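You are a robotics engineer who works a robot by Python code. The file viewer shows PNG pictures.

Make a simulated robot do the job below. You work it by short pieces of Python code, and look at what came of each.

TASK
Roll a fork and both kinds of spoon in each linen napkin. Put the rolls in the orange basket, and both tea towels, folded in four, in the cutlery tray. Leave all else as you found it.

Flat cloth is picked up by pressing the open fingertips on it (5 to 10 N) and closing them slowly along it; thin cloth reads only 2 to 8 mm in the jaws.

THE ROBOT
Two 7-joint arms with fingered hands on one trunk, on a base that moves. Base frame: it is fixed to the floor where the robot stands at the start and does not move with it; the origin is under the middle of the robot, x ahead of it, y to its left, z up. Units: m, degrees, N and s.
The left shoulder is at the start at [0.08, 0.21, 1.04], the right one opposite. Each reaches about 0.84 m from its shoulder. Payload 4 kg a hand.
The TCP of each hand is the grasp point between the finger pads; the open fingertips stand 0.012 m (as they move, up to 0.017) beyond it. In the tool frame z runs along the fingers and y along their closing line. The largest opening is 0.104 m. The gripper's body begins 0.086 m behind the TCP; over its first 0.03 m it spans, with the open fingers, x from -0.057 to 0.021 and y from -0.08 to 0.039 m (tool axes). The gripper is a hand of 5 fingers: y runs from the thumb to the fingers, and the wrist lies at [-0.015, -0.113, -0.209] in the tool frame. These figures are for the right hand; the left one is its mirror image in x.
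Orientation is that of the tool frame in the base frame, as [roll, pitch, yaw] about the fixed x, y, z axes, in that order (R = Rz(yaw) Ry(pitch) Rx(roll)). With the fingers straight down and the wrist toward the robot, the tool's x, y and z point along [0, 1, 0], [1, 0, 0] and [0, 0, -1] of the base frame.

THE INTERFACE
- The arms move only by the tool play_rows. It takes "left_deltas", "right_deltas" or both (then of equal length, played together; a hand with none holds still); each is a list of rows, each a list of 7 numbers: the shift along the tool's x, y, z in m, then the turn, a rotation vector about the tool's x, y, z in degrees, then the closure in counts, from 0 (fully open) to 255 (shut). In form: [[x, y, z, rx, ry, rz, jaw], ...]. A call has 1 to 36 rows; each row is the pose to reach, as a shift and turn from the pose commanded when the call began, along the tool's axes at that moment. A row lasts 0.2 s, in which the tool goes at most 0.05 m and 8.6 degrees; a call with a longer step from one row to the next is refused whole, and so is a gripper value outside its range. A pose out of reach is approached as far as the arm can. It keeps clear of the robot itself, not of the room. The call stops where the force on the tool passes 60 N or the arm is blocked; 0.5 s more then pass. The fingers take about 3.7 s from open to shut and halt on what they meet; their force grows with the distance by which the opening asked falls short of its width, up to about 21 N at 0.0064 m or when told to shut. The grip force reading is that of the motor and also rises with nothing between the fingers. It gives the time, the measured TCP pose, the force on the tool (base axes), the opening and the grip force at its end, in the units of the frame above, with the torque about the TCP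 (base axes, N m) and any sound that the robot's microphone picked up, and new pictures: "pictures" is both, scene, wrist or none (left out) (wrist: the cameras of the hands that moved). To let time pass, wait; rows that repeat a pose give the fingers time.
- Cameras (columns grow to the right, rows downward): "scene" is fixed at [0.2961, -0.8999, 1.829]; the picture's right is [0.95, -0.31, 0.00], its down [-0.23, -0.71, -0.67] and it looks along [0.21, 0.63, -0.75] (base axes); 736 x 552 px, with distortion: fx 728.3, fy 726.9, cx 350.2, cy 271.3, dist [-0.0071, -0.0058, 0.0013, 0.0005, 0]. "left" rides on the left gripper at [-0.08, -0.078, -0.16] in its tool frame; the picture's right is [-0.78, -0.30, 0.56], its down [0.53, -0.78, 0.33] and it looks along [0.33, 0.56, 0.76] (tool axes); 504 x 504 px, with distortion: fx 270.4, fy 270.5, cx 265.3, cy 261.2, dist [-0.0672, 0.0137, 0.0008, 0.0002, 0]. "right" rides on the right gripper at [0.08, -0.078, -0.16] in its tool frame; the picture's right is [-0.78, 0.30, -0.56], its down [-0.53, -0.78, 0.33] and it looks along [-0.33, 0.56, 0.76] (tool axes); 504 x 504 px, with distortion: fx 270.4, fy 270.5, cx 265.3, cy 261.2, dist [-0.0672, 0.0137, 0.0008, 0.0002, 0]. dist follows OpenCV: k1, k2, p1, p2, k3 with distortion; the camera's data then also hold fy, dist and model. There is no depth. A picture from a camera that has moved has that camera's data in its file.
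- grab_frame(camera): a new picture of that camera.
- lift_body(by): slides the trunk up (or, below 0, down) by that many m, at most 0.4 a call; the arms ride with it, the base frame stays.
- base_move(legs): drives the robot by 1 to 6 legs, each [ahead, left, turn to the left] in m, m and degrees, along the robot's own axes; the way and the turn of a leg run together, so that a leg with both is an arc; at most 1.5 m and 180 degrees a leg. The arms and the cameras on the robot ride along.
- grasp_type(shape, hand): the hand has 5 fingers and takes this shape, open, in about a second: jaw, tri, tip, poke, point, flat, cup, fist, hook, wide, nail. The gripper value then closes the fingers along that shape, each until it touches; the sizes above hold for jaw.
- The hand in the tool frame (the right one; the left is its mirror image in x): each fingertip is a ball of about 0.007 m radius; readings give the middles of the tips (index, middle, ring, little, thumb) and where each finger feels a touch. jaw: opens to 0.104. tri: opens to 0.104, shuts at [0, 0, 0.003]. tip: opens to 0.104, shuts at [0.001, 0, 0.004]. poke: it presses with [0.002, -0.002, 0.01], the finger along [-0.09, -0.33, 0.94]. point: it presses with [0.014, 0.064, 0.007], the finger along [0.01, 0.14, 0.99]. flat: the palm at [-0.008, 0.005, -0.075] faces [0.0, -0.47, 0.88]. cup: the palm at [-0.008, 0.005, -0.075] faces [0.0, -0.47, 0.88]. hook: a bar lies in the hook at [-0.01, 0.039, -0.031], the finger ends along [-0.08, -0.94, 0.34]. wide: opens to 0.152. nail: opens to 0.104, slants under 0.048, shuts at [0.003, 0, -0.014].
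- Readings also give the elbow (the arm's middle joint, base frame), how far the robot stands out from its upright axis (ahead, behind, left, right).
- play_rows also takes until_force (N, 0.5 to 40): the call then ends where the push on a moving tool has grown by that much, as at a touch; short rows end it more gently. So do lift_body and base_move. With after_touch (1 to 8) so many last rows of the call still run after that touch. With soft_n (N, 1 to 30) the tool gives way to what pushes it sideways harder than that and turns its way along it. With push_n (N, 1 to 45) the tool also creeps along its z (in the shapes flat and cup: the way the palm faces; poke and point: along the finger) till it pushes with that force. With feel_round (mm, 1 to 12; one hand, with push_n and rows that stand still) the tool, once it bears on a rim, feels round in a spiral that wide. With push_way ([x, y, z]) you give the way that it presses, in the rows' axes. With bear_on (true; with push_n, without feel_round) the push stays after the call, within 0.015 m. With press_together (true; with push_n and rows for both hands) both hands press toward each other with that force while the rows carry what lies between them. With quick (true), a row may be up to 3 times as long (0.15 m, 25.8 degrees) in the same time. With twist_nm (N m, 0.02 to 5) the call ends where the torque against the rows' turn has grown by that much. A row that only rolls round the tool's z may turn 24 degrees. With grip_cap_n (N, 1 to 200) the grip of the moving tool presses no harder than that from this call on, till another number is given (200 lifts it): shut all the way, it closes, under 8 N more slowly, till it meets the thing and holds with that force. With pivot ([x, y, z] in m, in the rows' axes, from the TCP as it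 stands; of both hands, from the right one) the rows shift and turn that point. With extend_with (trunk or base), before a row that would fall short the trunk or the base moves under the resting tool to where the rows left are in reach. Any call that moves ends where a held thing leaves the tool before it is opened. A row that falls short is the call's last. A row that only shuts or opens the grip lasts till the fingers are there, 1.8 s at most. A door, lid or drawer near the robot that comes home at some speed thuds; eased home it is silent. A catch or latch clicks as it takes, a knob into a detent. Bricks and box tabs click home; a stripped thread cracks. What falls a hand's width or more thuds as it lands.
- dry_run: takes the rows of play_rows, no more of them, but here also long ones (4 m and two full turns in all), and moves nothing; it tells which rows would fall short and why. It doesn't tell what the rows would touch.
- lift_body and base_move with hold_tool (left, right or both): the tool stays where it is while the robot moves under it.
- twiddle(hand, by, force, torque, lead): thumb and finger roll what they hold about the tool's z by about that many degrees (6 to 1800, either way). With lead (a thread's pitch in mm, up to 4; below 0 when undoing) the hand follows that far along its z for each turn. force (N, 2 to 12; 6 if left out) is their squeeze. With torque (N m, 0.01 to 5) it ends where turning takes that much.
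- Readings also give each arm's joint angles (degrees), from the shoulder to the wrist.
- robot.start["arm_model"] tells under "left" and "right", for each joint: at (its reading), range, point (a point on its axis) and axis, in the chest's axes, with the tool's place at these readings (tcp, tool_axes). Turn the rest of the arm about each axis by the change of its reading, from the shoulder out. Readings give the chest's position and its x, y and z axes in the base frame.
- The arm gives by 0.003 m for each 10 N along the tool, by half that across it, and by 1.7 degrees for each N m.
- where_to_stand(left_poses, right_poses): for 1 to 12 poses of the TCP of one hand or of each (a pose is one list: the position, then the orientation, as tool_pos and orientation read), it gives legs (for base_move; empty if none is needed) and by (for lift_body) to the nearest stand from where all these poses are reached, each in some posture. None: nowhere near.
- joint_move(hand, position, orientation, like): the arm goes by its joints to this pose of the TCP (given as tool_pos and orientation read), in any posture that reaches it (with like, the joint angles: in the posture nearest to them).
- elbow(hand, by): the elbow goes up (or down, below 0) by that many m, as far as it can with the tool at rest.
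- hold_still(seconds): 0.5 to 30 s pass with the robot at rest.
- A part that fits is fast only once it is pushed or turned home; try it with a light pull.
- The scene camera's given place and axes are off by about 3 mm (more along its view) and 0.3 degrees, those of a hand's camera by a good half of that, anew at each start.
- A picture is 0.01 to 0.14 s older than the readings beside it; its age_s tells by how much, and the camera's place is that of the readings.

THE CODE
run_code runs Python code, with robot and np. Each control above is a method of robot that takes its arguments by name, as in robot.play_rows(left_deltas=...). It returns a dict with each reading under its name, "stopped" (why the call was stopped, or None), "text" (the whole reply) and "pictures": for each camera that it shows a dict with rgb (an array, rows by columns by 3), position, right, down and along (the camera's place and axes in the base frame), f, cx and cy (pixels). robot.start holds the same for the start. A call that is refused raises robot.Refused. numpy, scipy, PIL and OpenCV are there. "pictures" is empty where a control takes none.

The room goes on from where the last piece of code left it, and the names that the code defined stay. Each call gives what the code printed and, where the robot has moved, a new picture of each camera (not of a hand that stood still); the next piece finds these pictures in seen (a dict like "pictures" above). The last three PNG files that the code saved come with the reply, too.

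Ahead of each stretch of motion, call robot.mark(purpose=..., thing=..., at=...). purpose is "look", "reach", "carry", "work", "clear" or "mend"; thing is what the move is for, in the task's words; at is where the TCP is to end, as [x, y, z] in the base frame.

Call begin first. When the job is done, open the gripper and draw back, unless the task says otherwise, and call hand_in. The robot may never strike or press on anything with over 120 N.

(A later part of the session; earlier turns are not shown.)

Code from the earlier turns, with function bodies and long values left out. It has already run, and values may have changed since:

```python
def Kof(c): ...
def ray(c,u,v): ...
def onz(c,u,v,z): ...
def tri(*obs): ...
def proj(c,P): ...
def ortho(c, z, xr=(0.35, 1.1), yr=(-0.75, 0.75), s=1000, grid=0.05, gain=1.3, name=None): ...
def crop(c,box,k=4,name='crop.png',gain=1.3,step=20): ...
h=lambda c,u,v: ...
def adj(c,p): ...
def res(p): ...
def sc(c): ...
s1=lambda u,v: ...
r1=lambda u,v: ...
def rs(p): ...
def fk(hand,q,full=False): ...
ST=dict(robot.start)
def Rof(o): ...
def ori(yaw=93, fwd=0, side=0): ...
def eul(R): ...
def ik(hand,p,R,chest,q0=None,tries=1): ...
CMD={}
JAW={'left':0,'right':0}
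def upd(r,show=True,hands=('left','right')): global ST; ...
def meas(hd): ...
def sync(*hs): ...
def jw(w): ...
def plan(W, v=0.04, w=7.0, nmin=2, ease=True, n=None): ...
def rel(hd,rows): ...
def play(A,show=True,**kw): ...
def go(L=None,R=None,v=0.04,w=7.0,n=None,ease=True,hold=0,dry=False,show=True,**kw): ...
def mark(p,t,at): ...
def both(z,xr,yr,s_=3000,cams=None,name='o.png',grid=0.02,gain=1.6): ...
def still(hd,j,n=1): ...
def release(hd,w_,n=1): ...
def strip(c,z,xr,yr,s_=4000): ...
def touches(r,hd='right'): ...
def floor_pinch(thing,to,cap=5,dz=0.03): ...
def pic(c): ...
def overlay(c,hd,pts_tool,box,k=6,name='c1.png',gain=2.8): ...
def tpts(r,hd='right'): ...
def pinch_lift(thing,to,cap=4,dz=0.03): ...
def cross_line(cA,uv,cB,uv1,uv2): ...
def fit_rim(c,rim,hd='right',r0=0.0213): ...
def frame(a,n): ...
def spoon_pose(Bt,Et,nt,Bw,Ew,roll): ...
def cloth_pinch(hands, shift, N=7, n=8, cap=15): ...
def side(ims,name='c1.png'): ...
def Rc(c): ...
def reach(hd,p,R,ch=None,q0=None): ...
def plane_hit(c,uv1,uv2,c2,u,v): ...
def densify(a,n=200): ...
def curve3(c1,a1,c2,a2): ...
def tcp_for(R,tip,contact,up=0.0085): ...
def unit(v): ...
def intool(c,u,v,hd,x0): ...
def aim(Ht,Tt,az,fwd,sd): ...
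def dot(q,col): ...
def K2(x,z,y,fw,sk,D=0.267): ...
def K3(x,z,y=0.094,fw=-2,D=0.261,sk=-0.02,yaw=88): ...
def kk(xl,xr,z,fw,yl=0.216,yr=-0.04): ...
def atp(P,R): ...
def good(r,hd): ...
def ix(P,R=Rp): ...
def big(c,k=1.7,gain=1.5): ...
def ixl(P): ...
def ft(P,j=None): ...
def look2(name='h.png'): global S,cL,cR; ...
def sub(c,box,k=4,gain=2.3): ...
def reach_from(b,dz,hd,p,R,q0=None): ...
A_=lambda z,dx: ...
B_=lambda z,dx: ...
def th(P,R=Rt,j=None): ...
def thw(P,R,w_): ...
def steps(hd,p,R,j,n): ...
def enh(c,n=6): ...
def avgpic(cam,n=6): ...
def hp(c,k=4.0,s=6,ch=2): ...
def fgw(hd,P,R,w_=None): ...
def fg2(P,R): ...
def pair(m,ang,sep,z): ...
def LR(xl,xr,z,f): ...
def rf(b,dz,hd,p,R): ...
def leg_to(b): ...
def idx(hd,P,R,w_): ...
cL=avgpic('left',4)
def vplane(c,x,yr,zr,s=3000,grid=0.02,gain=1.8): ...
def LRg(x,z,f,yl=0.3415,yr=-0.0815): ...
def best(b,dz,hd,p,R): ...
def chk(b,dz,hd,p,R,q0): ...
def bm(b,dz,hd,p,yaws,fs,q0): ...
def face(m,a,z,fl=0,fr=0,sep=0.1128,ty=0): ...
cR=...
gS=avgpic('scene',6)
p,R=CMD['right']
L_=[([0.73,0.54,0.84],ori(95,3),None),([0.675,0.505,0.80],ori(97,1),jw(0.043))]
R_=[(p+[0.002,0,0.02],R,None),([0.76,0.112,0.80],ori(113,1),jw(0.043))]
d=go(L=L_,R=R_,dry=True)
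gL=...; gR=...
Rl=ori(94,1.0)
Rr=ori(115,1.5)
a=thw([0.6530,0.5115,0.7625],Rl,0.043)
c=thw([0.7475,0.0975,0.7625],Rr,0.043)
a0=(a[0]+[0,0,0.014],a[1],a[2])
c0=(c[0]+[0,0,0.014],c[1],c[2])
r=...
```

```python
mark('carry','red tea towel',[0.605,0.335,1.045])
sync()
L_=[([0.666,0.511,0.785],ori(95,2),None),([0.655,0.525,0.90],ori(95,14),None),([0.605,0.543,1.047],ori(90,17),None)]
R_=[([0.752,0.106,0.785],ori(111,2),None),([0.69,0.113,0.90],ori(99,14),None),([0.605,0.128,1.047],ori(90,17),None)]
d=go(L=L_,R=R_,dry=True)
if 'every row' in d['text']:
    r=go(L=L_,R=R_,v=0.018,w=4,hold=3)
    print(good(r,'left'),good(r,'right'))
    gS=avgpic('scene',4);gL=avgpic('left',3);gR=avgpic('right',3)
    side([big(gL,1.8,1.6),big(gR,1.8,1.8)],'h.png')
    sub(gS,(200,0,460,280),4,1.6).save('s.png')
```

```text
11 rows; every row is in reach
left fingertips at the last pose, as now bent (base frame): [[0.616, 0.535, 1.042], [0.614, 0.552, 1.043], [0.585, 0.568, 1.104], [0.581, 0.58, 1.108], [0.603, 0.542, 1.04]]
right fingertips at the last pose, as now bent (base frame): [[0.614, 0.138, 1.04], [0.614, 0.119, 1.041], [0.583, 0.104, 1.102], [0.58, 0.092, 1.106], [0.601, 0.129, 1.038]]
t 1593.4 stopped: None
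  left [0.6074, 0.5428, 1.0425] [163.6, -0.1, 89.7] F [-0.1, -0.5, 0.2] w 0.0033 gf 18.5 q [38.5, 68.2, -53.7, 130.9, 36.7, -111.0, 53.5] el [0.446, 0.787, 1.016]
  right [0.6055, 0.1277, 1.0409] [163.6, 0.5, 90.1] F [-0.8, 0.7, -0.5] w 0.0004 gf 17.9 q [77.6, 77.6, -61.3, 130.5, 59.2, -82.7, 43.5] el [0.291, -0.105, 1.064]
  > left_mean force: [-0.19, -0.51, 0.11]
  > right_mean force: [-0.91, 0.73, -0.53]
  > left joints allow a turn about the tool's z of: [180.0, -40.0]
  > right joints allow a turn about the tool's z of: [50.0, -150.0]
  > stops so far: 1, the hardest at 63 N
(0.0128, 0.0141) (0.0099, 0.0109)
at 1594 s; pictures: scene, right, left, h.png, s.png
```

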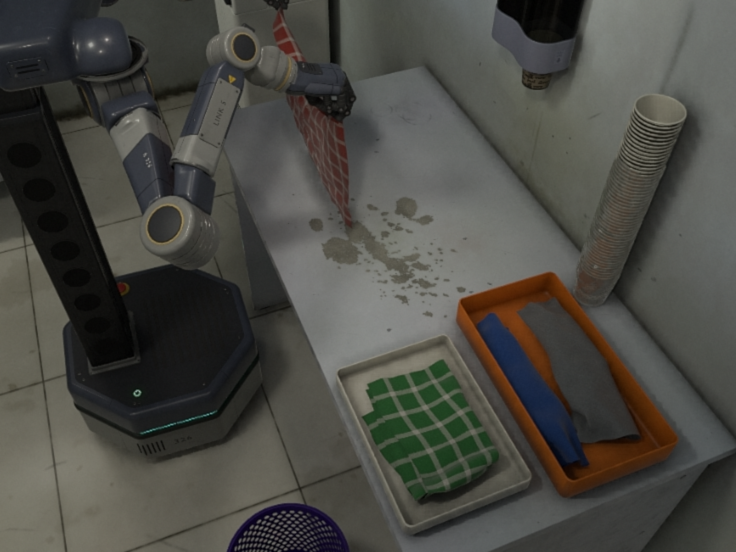

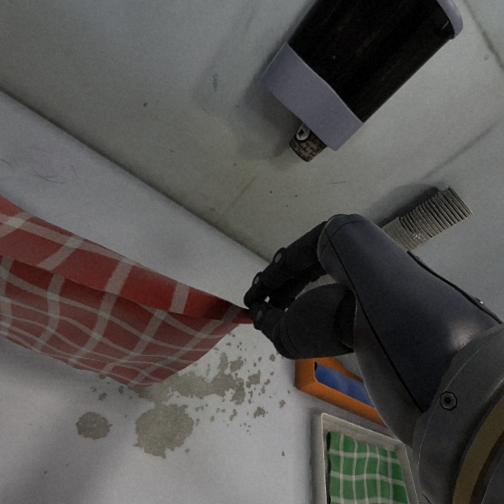

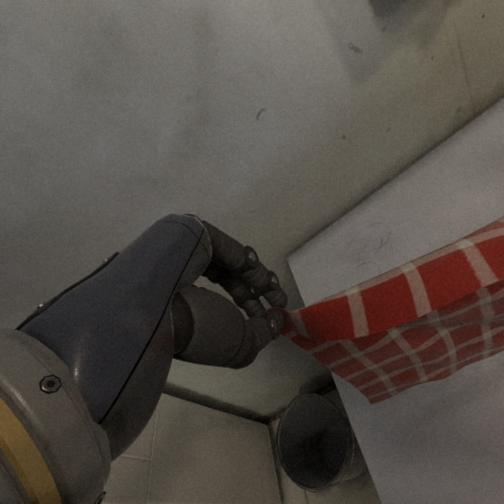

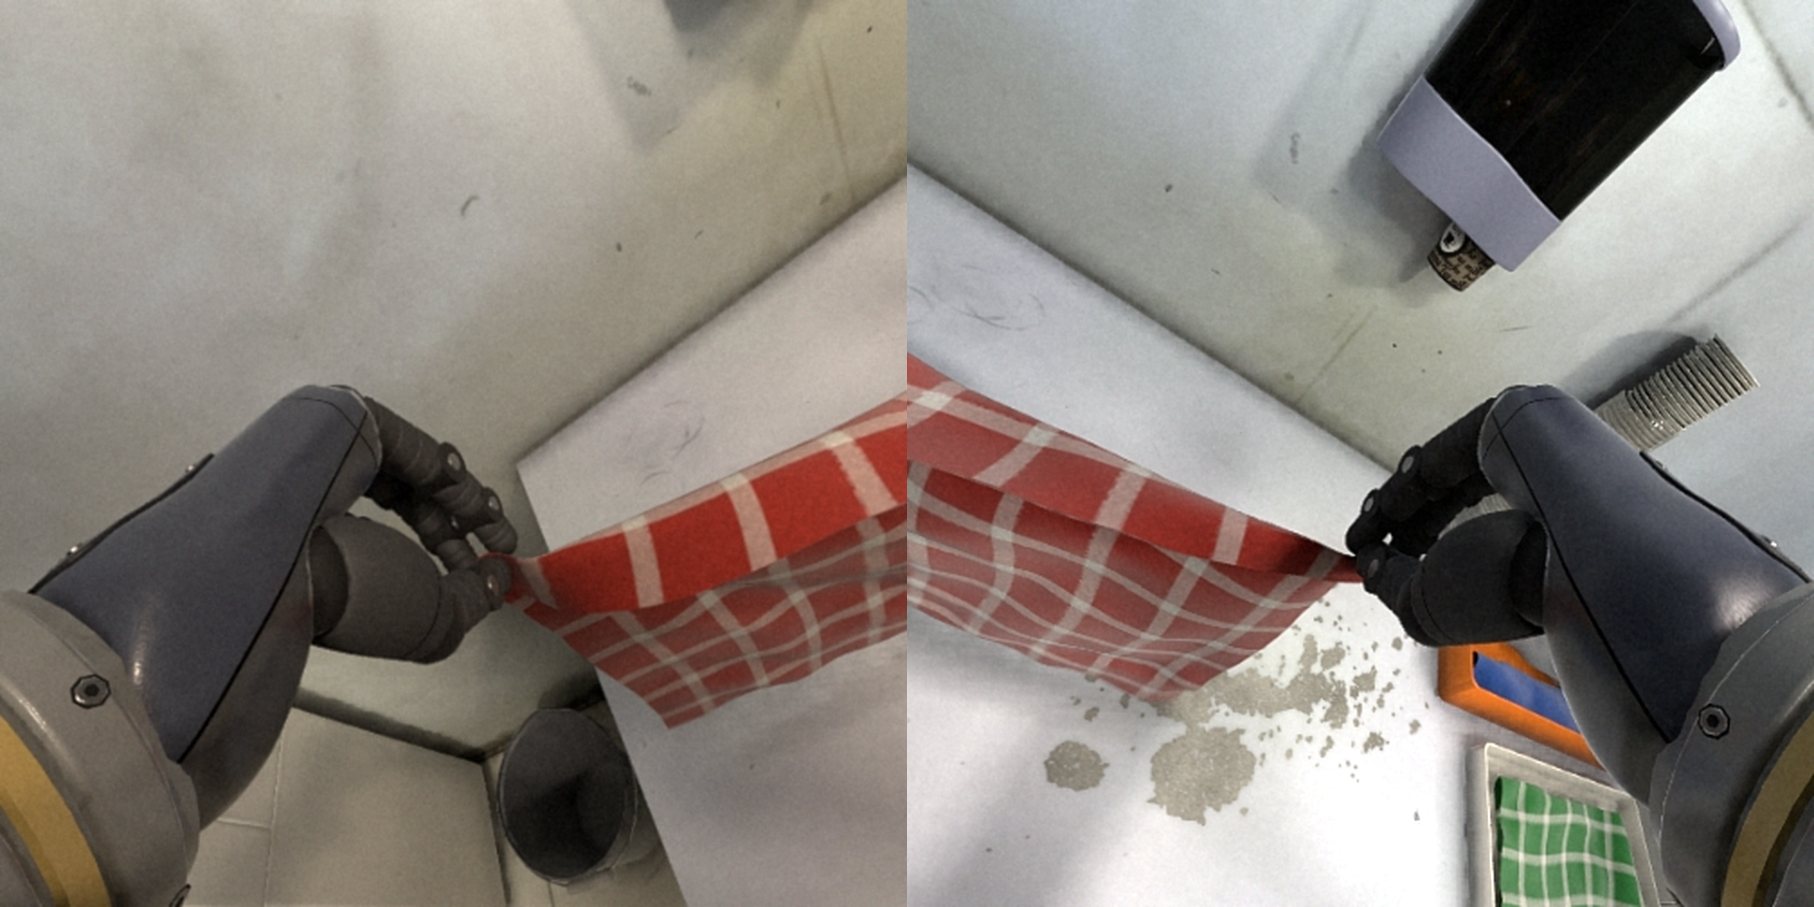

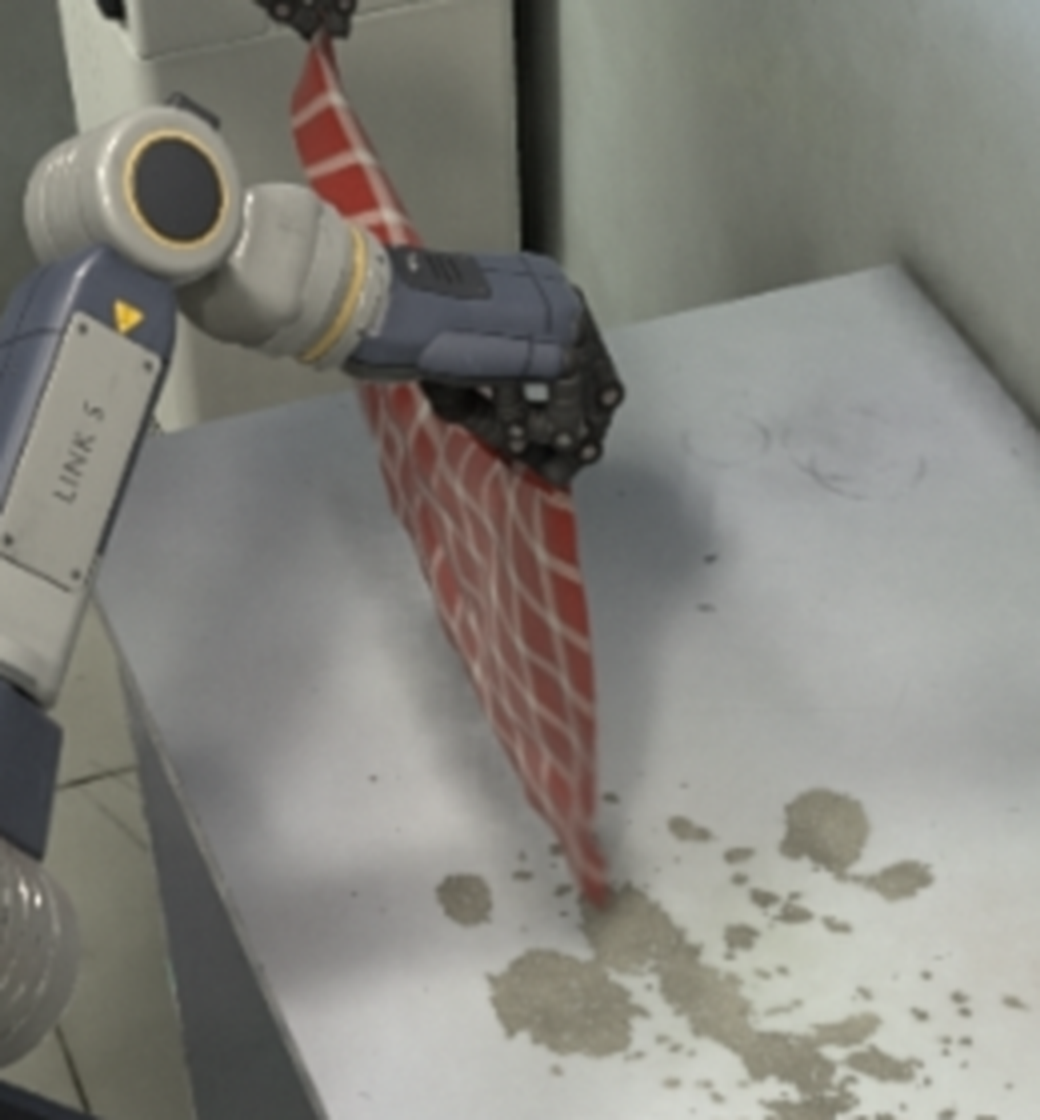

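```python
print(tri((gS,350,227),(gR,143,391)),[onz(gL,371,404,z).round(3).tolist() for z in (0.76,0.78)])
mark('work','red tea towel',[0.77,0.335,0.885])
W=[LRg(0.625,1.005,17,0.542,0.129),LRg(0.70,0.945,14,0.542,0.129),LRg(0.775,0.89,10,0.542,0.129)]
L_=[a for a,b_ in W];R_=[b_ for a,b_ in W]
d=go(L=L_,R=R_,dry=True)
if 'every row' in d['text']:
    r=go(L=L_,R=R_,v=0.013,w=3,hold=1)
    print(good(r,'left'),good(r,'right'))
    gS=avgpic('scene',8);gL=avgpic('left',3);gR=avgpic('right',3)
    side([big(gL,1.8,1.6),big(gR,1.8,1.8)],'h.png')
    ortho(gS,0.752,(0.55,0.85),(0.05,0.63),3000,0.02,1.8).save('o.png')
```

```text
(array([0.623 , 0.1182, 0.7587]), [0.0029, 0.0029]) [[0.616, 0.579, 0.76], [0.61, 0.574, 0.78]]
8 rows; every row is in reach
left fingertips at the last pose, as now bent (base frame): [[0.784, 0.533, 0.882], [0.781, 0.551, 0.883], [0.761, 0.566, 0.948], [0.758, 0.578, 0.952], [0.772, 0.541, 0.883]]
right fingertips at the last pose, as now bent (base frame): [[0.783, 0.137, 0.88], [0.777, 0.12, 0.882], [0.76, 0.104, 0.946], [0.757, 0.092, 0.951], [0.775, 0.13, 0.883]]
t 1598.6 stopped: None
  left [0.7755, 0.5413, 0.884] [170.3, 0.2, 89.7] F [-1.3, 0.8, 1.5] w 0.0033 gf 17.7 q [36.1, 57.8, -70.3, 91.2, 24.8, -72.3, 43.8] el [0.433, 0.766, 0.973]
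  right [0.7747, 0.1285, 0.8823] [170.2, 0.2, 90.4] F [-1.8, 0.8, -0.9] w 0.0004 gf 17.8 q [56.1, 66.1, -80.1, 91.0, 40.1, -59.6, 35.8] el [0.381, -0.054, 1.014]
  > left joints allow a turn about the tool's z of: [140.0, -80.0]
  > right joints allow a turn about the tool's z of: [160.0, -130.0]
  > stops so far: 1, the hardest at 63 N
(0.0128, 0.0141) (0.0099, 0.0109)
at 1599 s; pictures: scene, right, left, h.png, o.png
```

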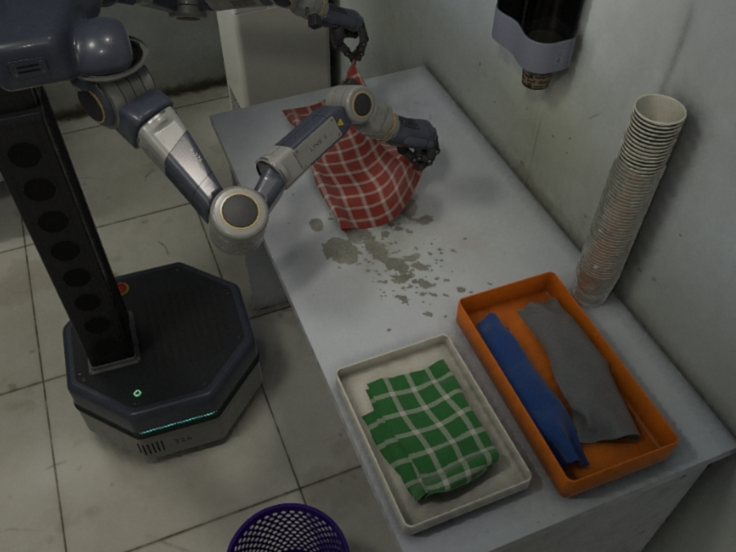

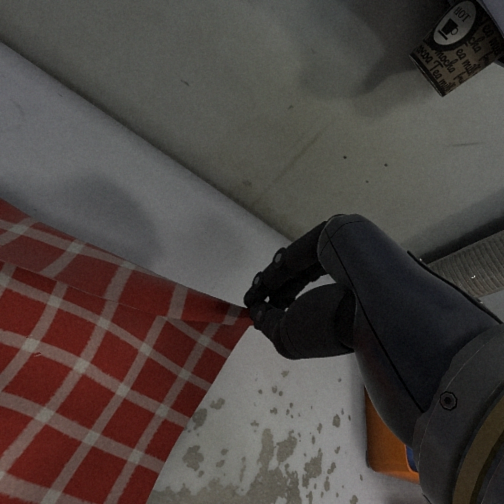

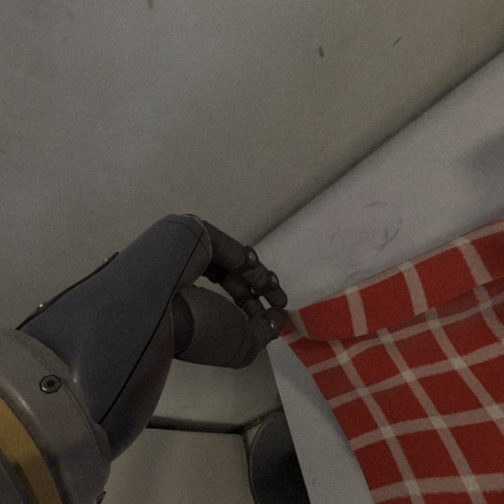

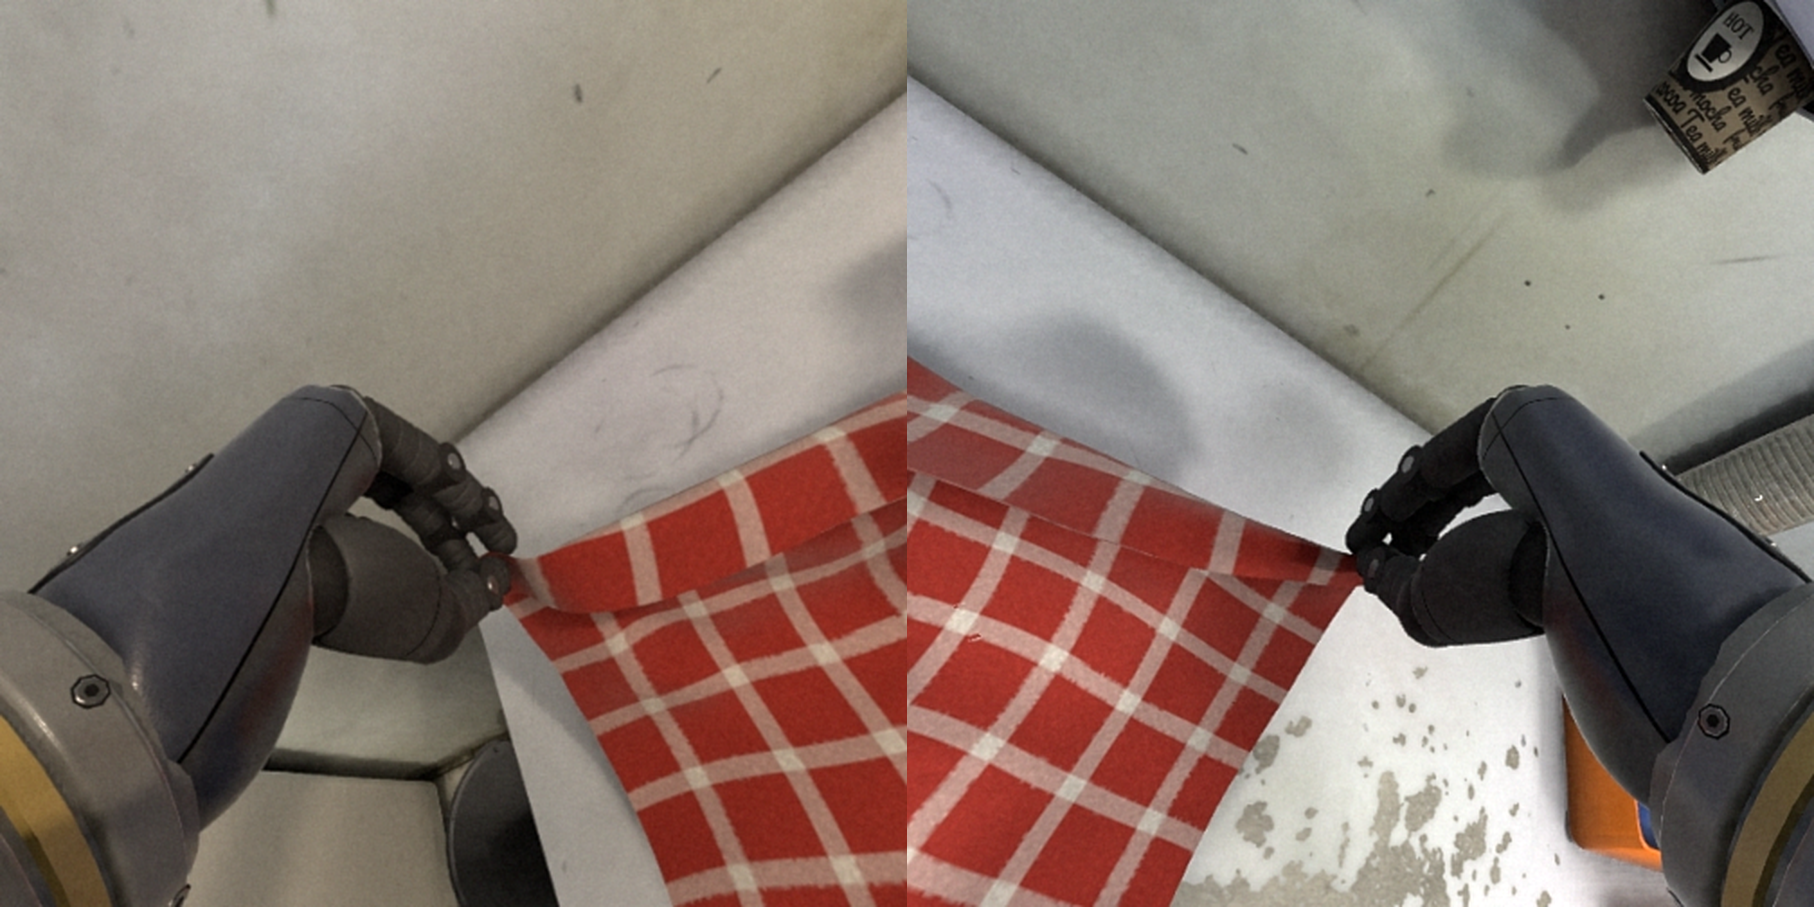

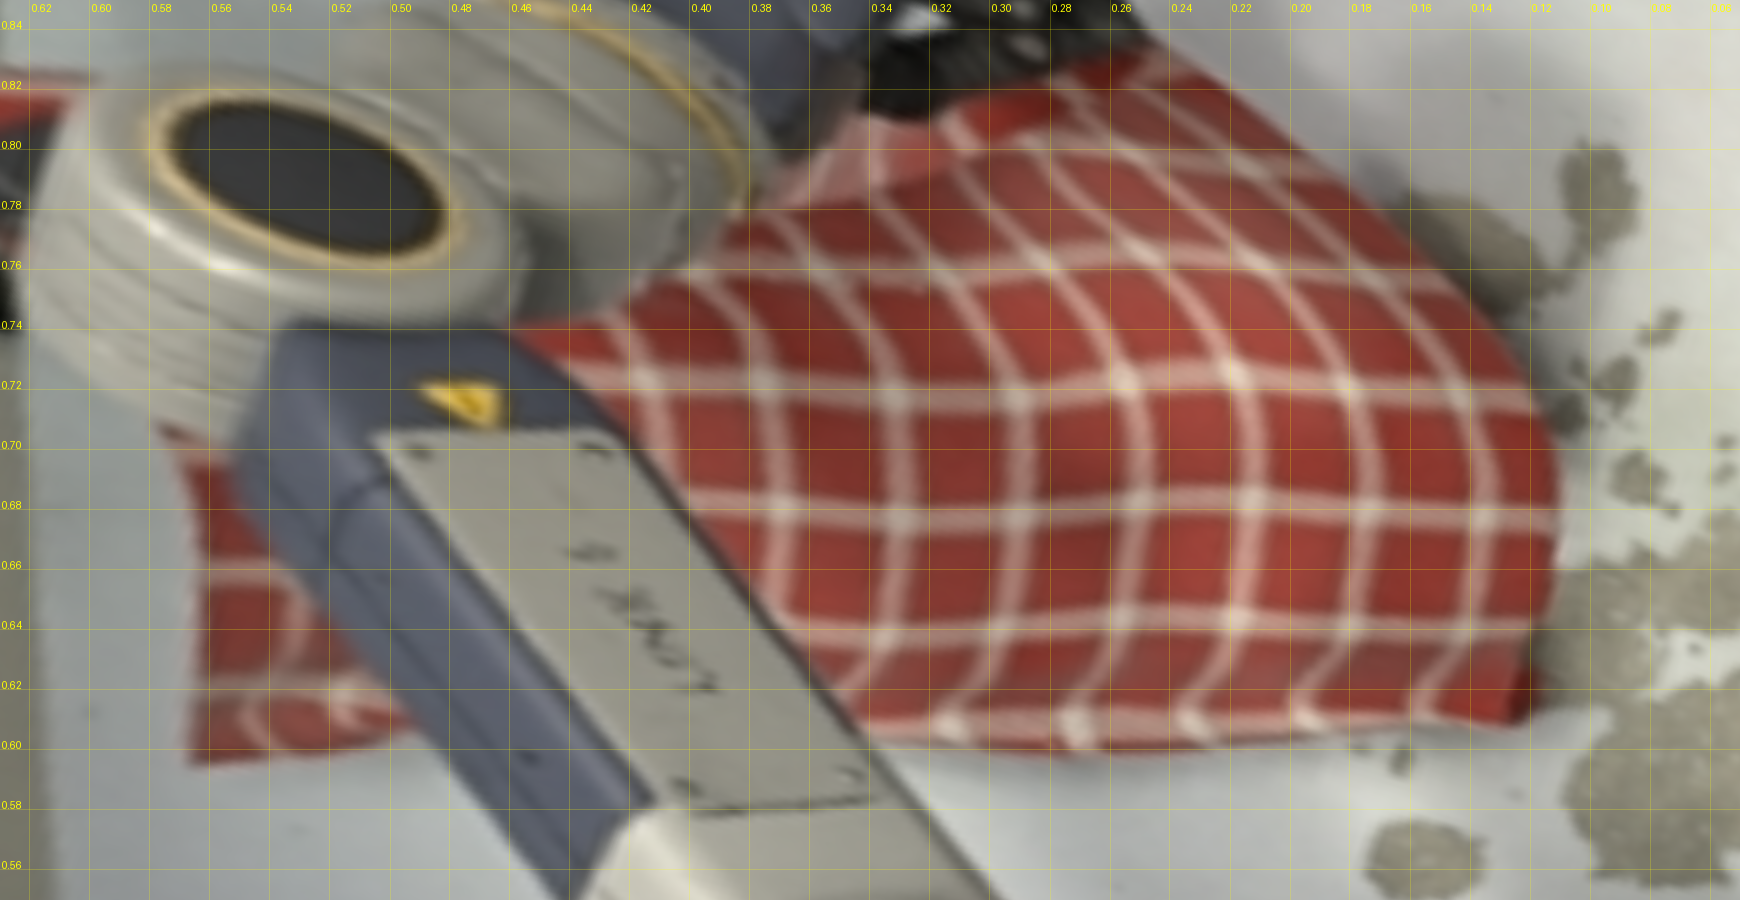

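```python
mark('mend','red tea towel',[0.61,0.335,1.08])
W=[LRg(0.69,1.0,15,0.542,0.129),LRg(0.615,1.082,19,0.542,0.129)]
L_=[a for a,b_ in W];R_=[b_ for a,b_ in W]
d=go(L=L_,R=R_,dry=True)
if 'every row' in d['text']:
    r=go(L=L_,R=R_,v=0.014,w=3,hold=4)
    print(good(r,'left'),good(r,'right'))
    gS=avgpic('scene',4);gL=avgpic('left',3);gR=avgpic('right',3)
    side([big(gL,1.8,1.6),big(gR,1.8,1.8)],'h.png')
    sub(gS,(200,0,460,280),4,1.6).save('s.png')
```

```text
9 rows; every row is in reach
left fingertips at the last pose, as now bent (base frame): [[0.626, 0.534, 1.076], [0.623, 0.552, 1.077], [0.593, 0.567, 1.138], [0.589, 0.579, 1.142], [0.614, 0.542, 1.075]]
right fingertips at the last pose, as now bent (base frame): [[0.625, 0.138, 1.074], [0.619, 0.121, 1.076], [0.591, 0.105, 1.136], [0.588, 0.093, 1.14], [0.617, 0.131, 1.076]]
t 1603.5 stopped: None
  left [0.6175, 0.542, 1.0777] [161.8, 0.0, 89.7] F [-1.0, -0.8, 0.6] w 0.0033 gf 18.6 q [42.9, 82.7, -55.1, 127.5, 48.6, -105.0, 61.4] el [0.447, 0.817, 1.088]
  right [0.616, 0.1295, 1.0763] [161.4, 0.2, 90.0] F [-0.3, 0.8, -1.9] w 0.0004 gf 17.5 q [74.8, 81.9, -55.5, 127.5, 62.8, -84.2, 44.1] el [0.308, -0.107, 1.084]
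  > left_mean force: [-1.0, -0.84, 0.57]
  > right_mean force: [-0.57, 0.83, -1.86]
  > left joints allow a turn about the tool's z of: [160.0, -30.0]
  > right joints allow a turn about the tool's z of: [50.0, -140.0]
  > stops so far: 1, the hardest at 63 N
(0.0128, 0.0141) (0.0099, 0.0109)
at 1604 s; pictures: scene, right, left, h.png, s.png
```

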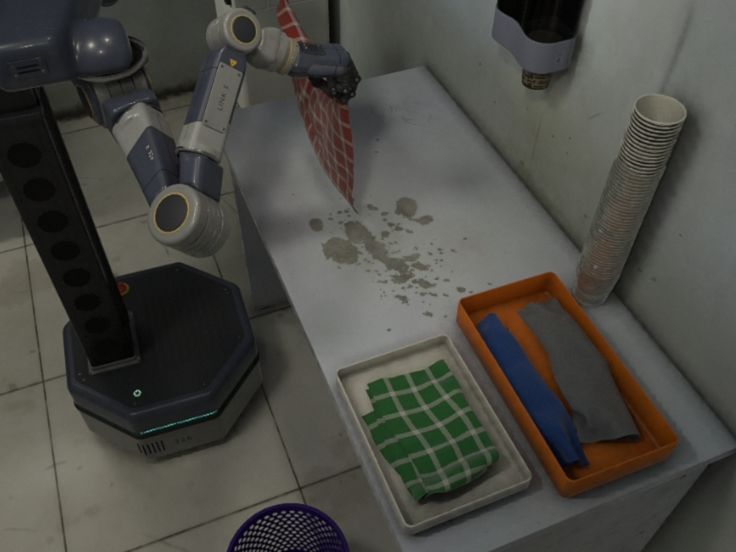

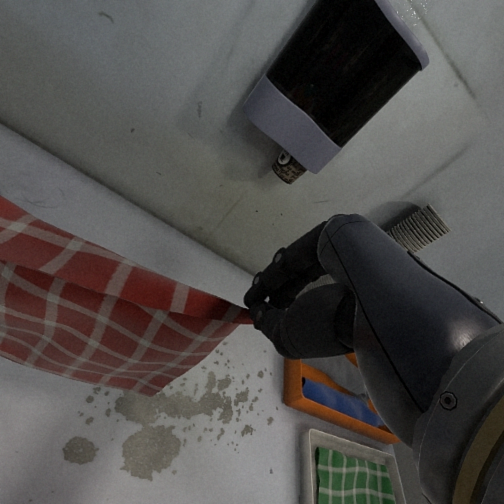

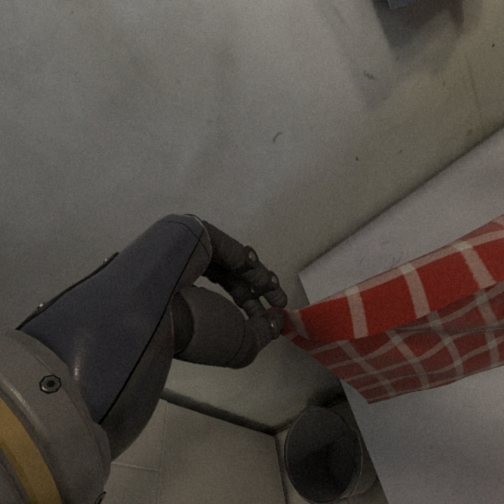

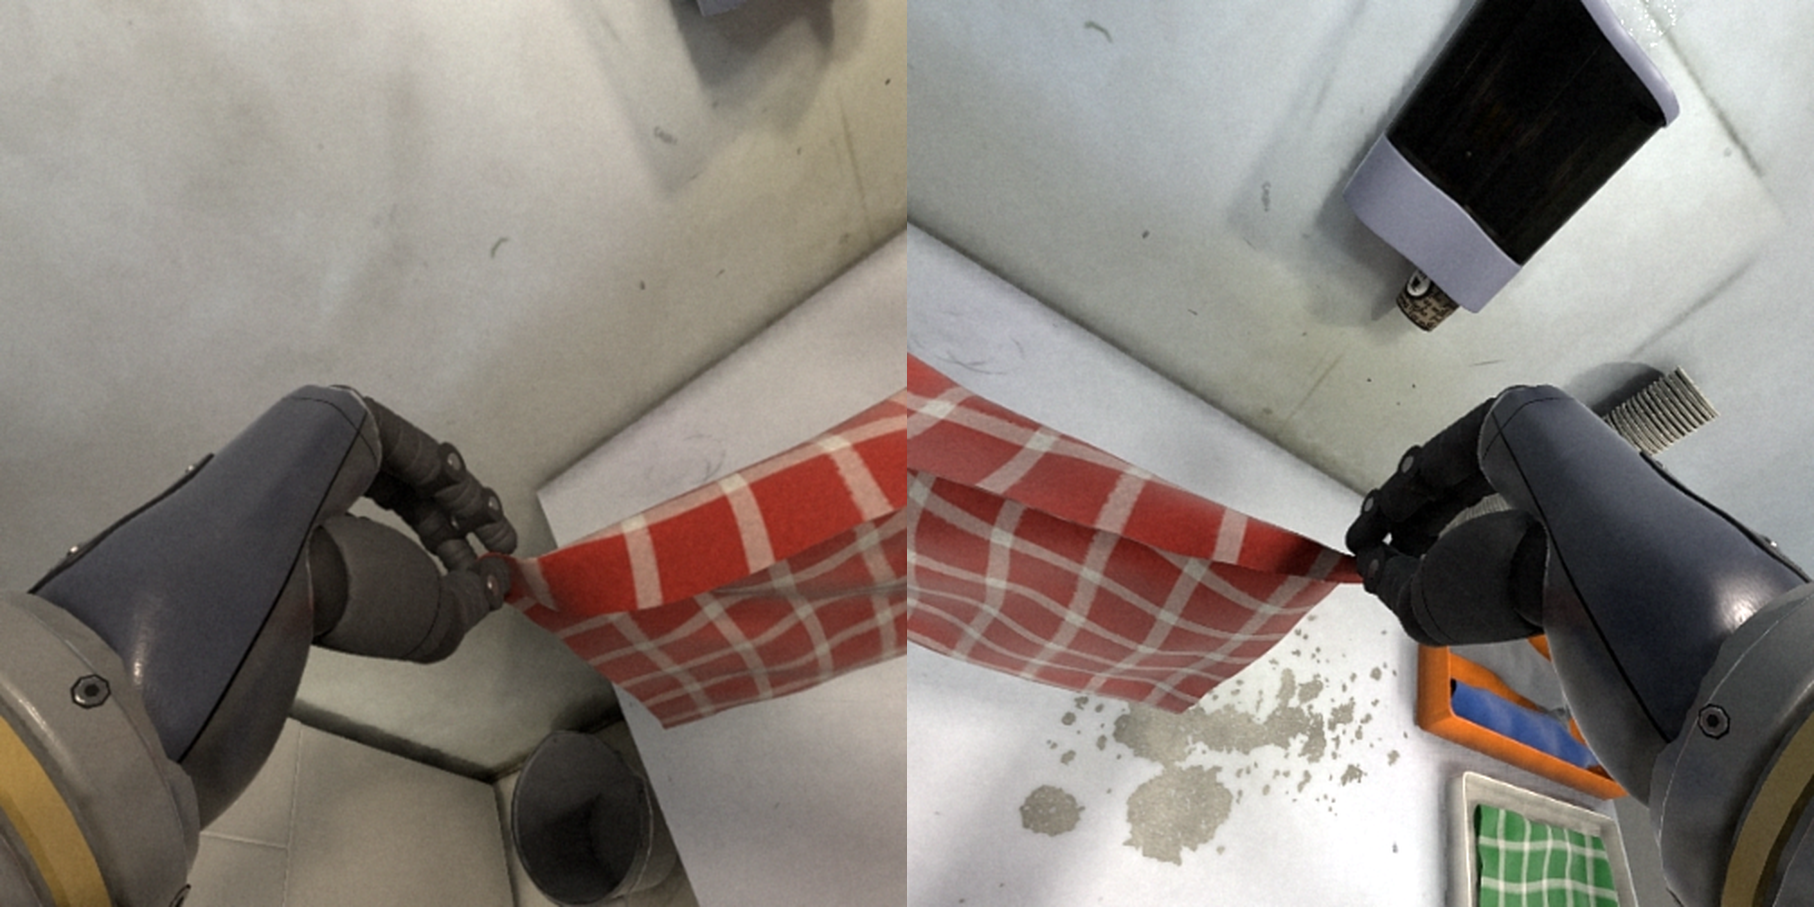

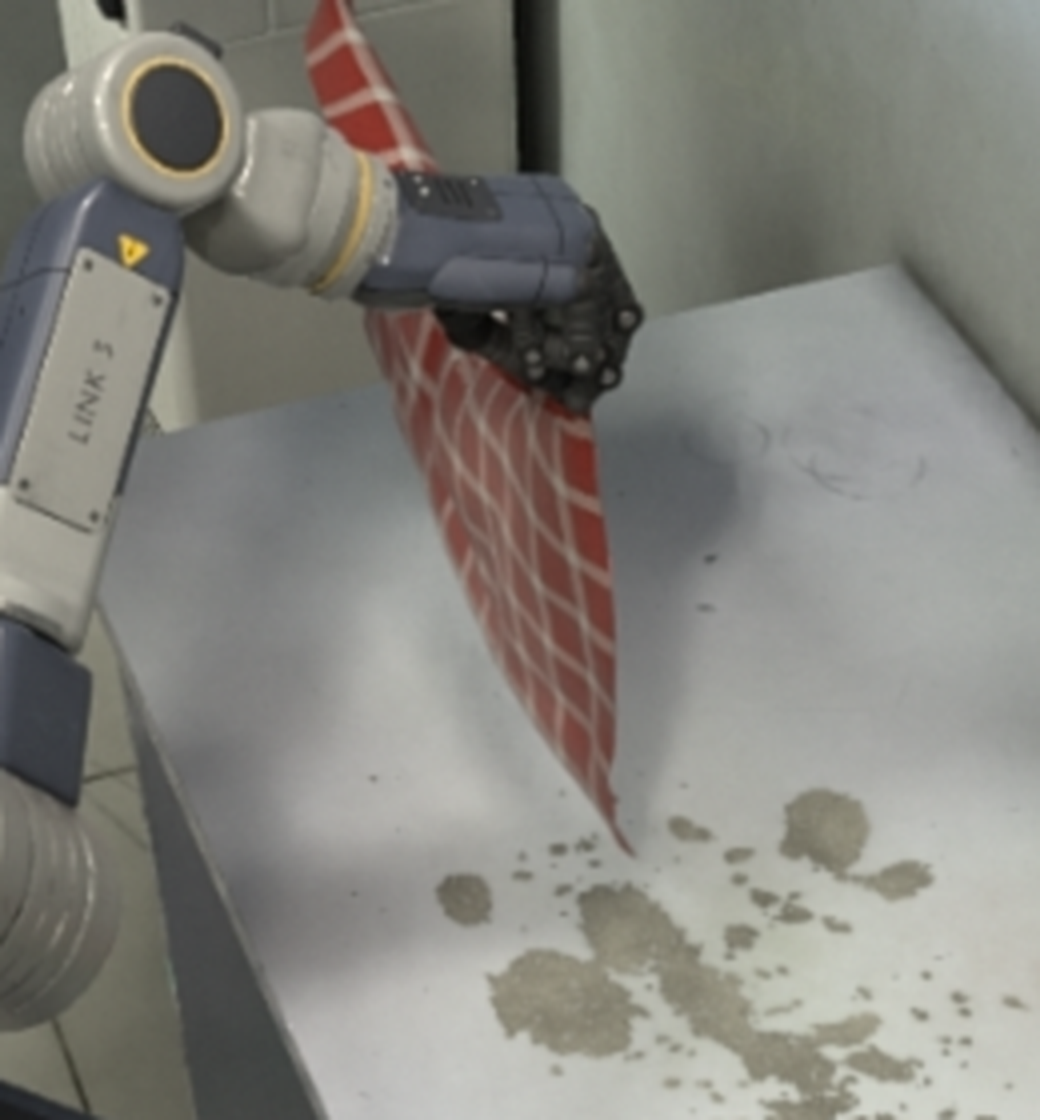

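```python
print(tri((gS,358.5,214),(gR,156,396)))
mark('work','red tea towel',[0.79,0.335,0.90])
W=[LRg(0.605,1.056,19,0.542,0.129),LRg(0.645,1.04,18,0.542,0.129),LRg(0.70,1.015,17,0.542,0.129),LRg(0.75,0.965,14,0.542,0.129),LRg(0.795,0.90,11,0.542,0.129)]
L_=[a for a,b_ in W];R_=[b_ for a,b_ in W]
d=go(L=L_,R=R_,dry=True)
if 'every row' in d['text']:
    r=go(L=L_,R=R_,v=0.018,w=3,hold=1)
    print(good(r,'left'),good(r,'right'))
    gS=avgpic('scene',8);gL=avgpic('left',3);gR=avgpic('right',3)
    ortho(gS,0.752,(0.55,0.85),(0.05,0.63),3000,0.02,1.8).save('o.png')
```

```text
(array([0.639 , 0.1045, 0.8052]), [0.0006, 0.0006])
10 rows; every row is in reach
left fingertips at the last pose, as now bent (base frame): [[0.804, 0.533, 0.892], [0.801, 0.551, 0.893], [0.78, 0.566, 0.957], [0.777, 0.578, 0.962], [0.792, 0.541, 0.892]]
right fingertips at the last pose, as now bent (base frame): [[0.803, 0.137, 0.89], [0.798, 0.12, 0.892], [0.779, 0.105, 0.956], [0.776, 0.093, 0.96], [0.795, 0.13, 0.892]]
t 1607.9 stopped: None
  left [0.7964, 0.5418, 0.8931] [169.5, -0.1, 89.7] F [0.3, -0.1, 1.0] w 0.0033 gf 18.1 q [36.2, 68.0, -78.3, 86.9, 31.8, -66.9, 50.3] el [0.453, 0.783, 1.022]
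  right [0.7947, 0.1287, 0.8918] [169.4, 0.4, 89.9] F [-0.7, 1.2, -0.4] w 0.0004 gf 17.9 q [52.9, 67.4, -78.1, 87.2, 40.4, -59.2, 35.1] el [0.396, -0.048, 1.019]
  > left joints allow a turn about the tool's z of: [130.0, -130.0]
  > right joints allow a turn about the tool's z of: [150.0, -120.0]
  > stops so far: 1, the hardest at 63 N
(0.0128, 0.0141) (0.0099, 0.0109)
at 1608 s; pictures: scene, right, left, o.png
```

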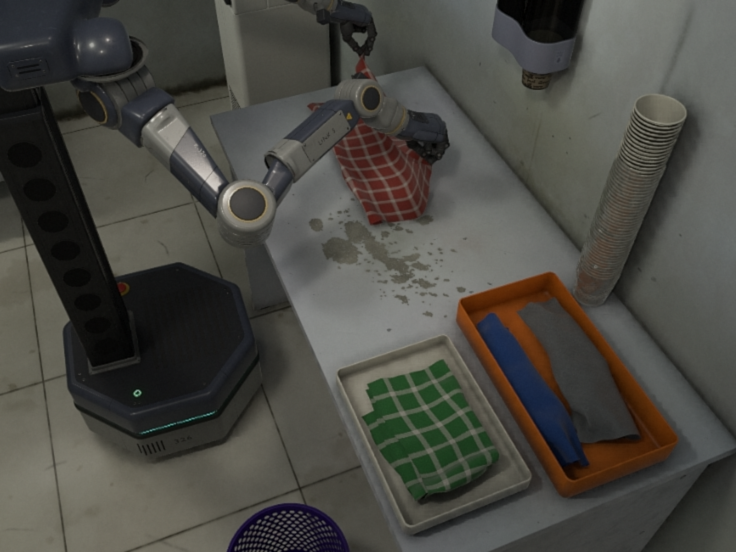

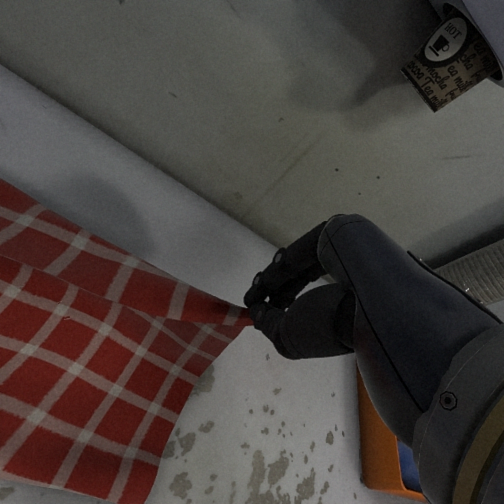

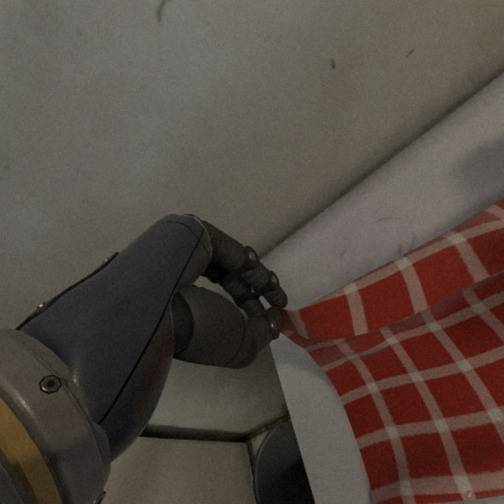

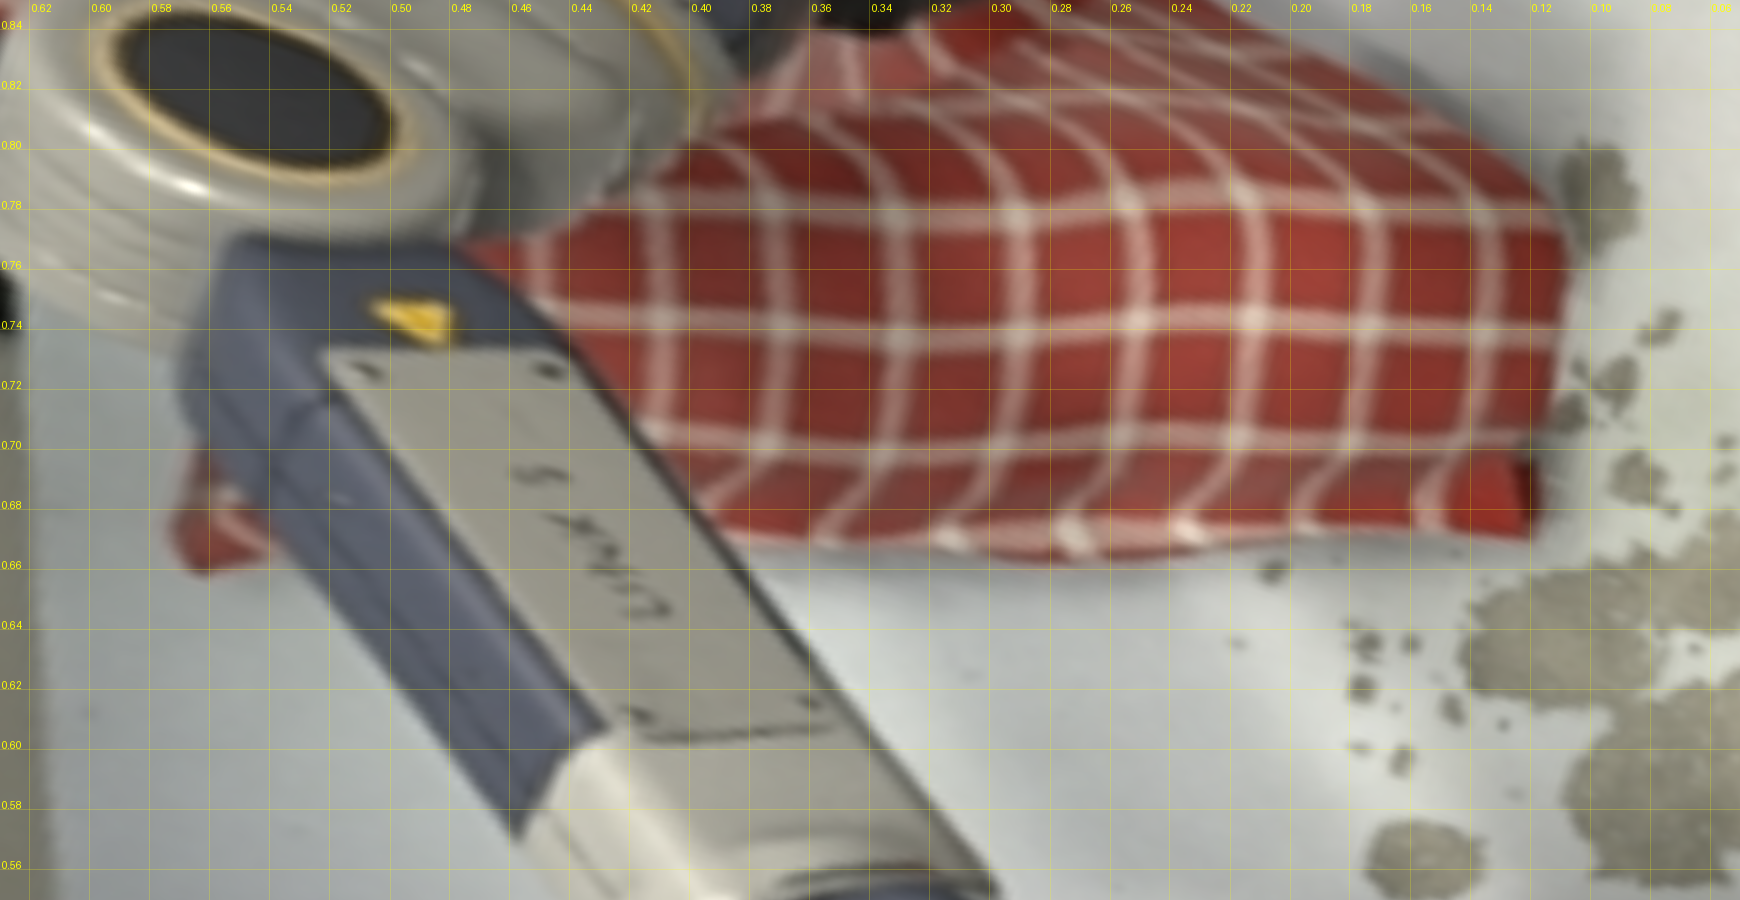

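```python
mark('mend','red tea towel',[0.39,0.335,0.98])
W=[LRg(0.70,1.0,15,0.542,0.129),LRg(0.615,1.075,19,0.542,0.129)]
L_=[a for a,b_ in W];R_=[b_ for a,b_ in W]
d=go(L=L_,R=R_,dry=True)
if 'every row' in d['text']:
    r=go(L=L_,R=R_,v=0.016,w=3,show=False)
    r=robot.base_move(legs=[[-0.225,0,0]]);upd(r,True);sync()
    print(good(r,'left'),good(r,'right'),ST['robot x, y, heading'])
    gS=avgpic('scene',3);gL=avgpic('left',3);gR=avgpic('right',3)
    side([big(gL,1.8,1.6),big(gR,1.8,1.8)],'h.png')
```

```text
9 rows; every row is in reach
left fingertips at the last pose, as now bent (base frame): [[0.626, 0.534, 1.069], [0.623, 0.552, 1.07], [0.593, 0.567, 1.131], [0.589, 0.579, 1.135], [0.614, 0.542, 1.068]]
right fingertips at the last pose, as now bent (base frame): [[0.625, 0.138, 1.067], [0.619, 0.121, 1.069], [0.591, 0.105, 1.129], [0.588, 0.093, 1.133], [0.617, 0.131, 1.069]]
t 1614.3 stopped: None
  left [0.3914, 0.5431, 1.0702] [161.6, 0.0, 90.2] F [-1.3, 0.5, 0.6] w 0.0033 gf 18.5 q [45.3, 84.5, -58.6, 128.3, 49.2, -101.6, 64.1] el [0.21, 0.827, 1.099]
  right [0.3917, 0.1301, 1.0683] [161.7, 0.4, 90.4] F [-1.4, 1.5, -0.7] w 0.0004 gf 18.1 q [74.9, 80.8, -56.8, 127.9, 61.4, -83.9, 43.9] el [0.083, -0.107, 1.079]
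  > stops so far: 1, the hardest at 63 N
(0.0128, 0.0141) (0.0099, 0.0109) [-0.0602, 0.3876, 0.7]
at 1615 s; pictures: scene, right, left, h.png
```

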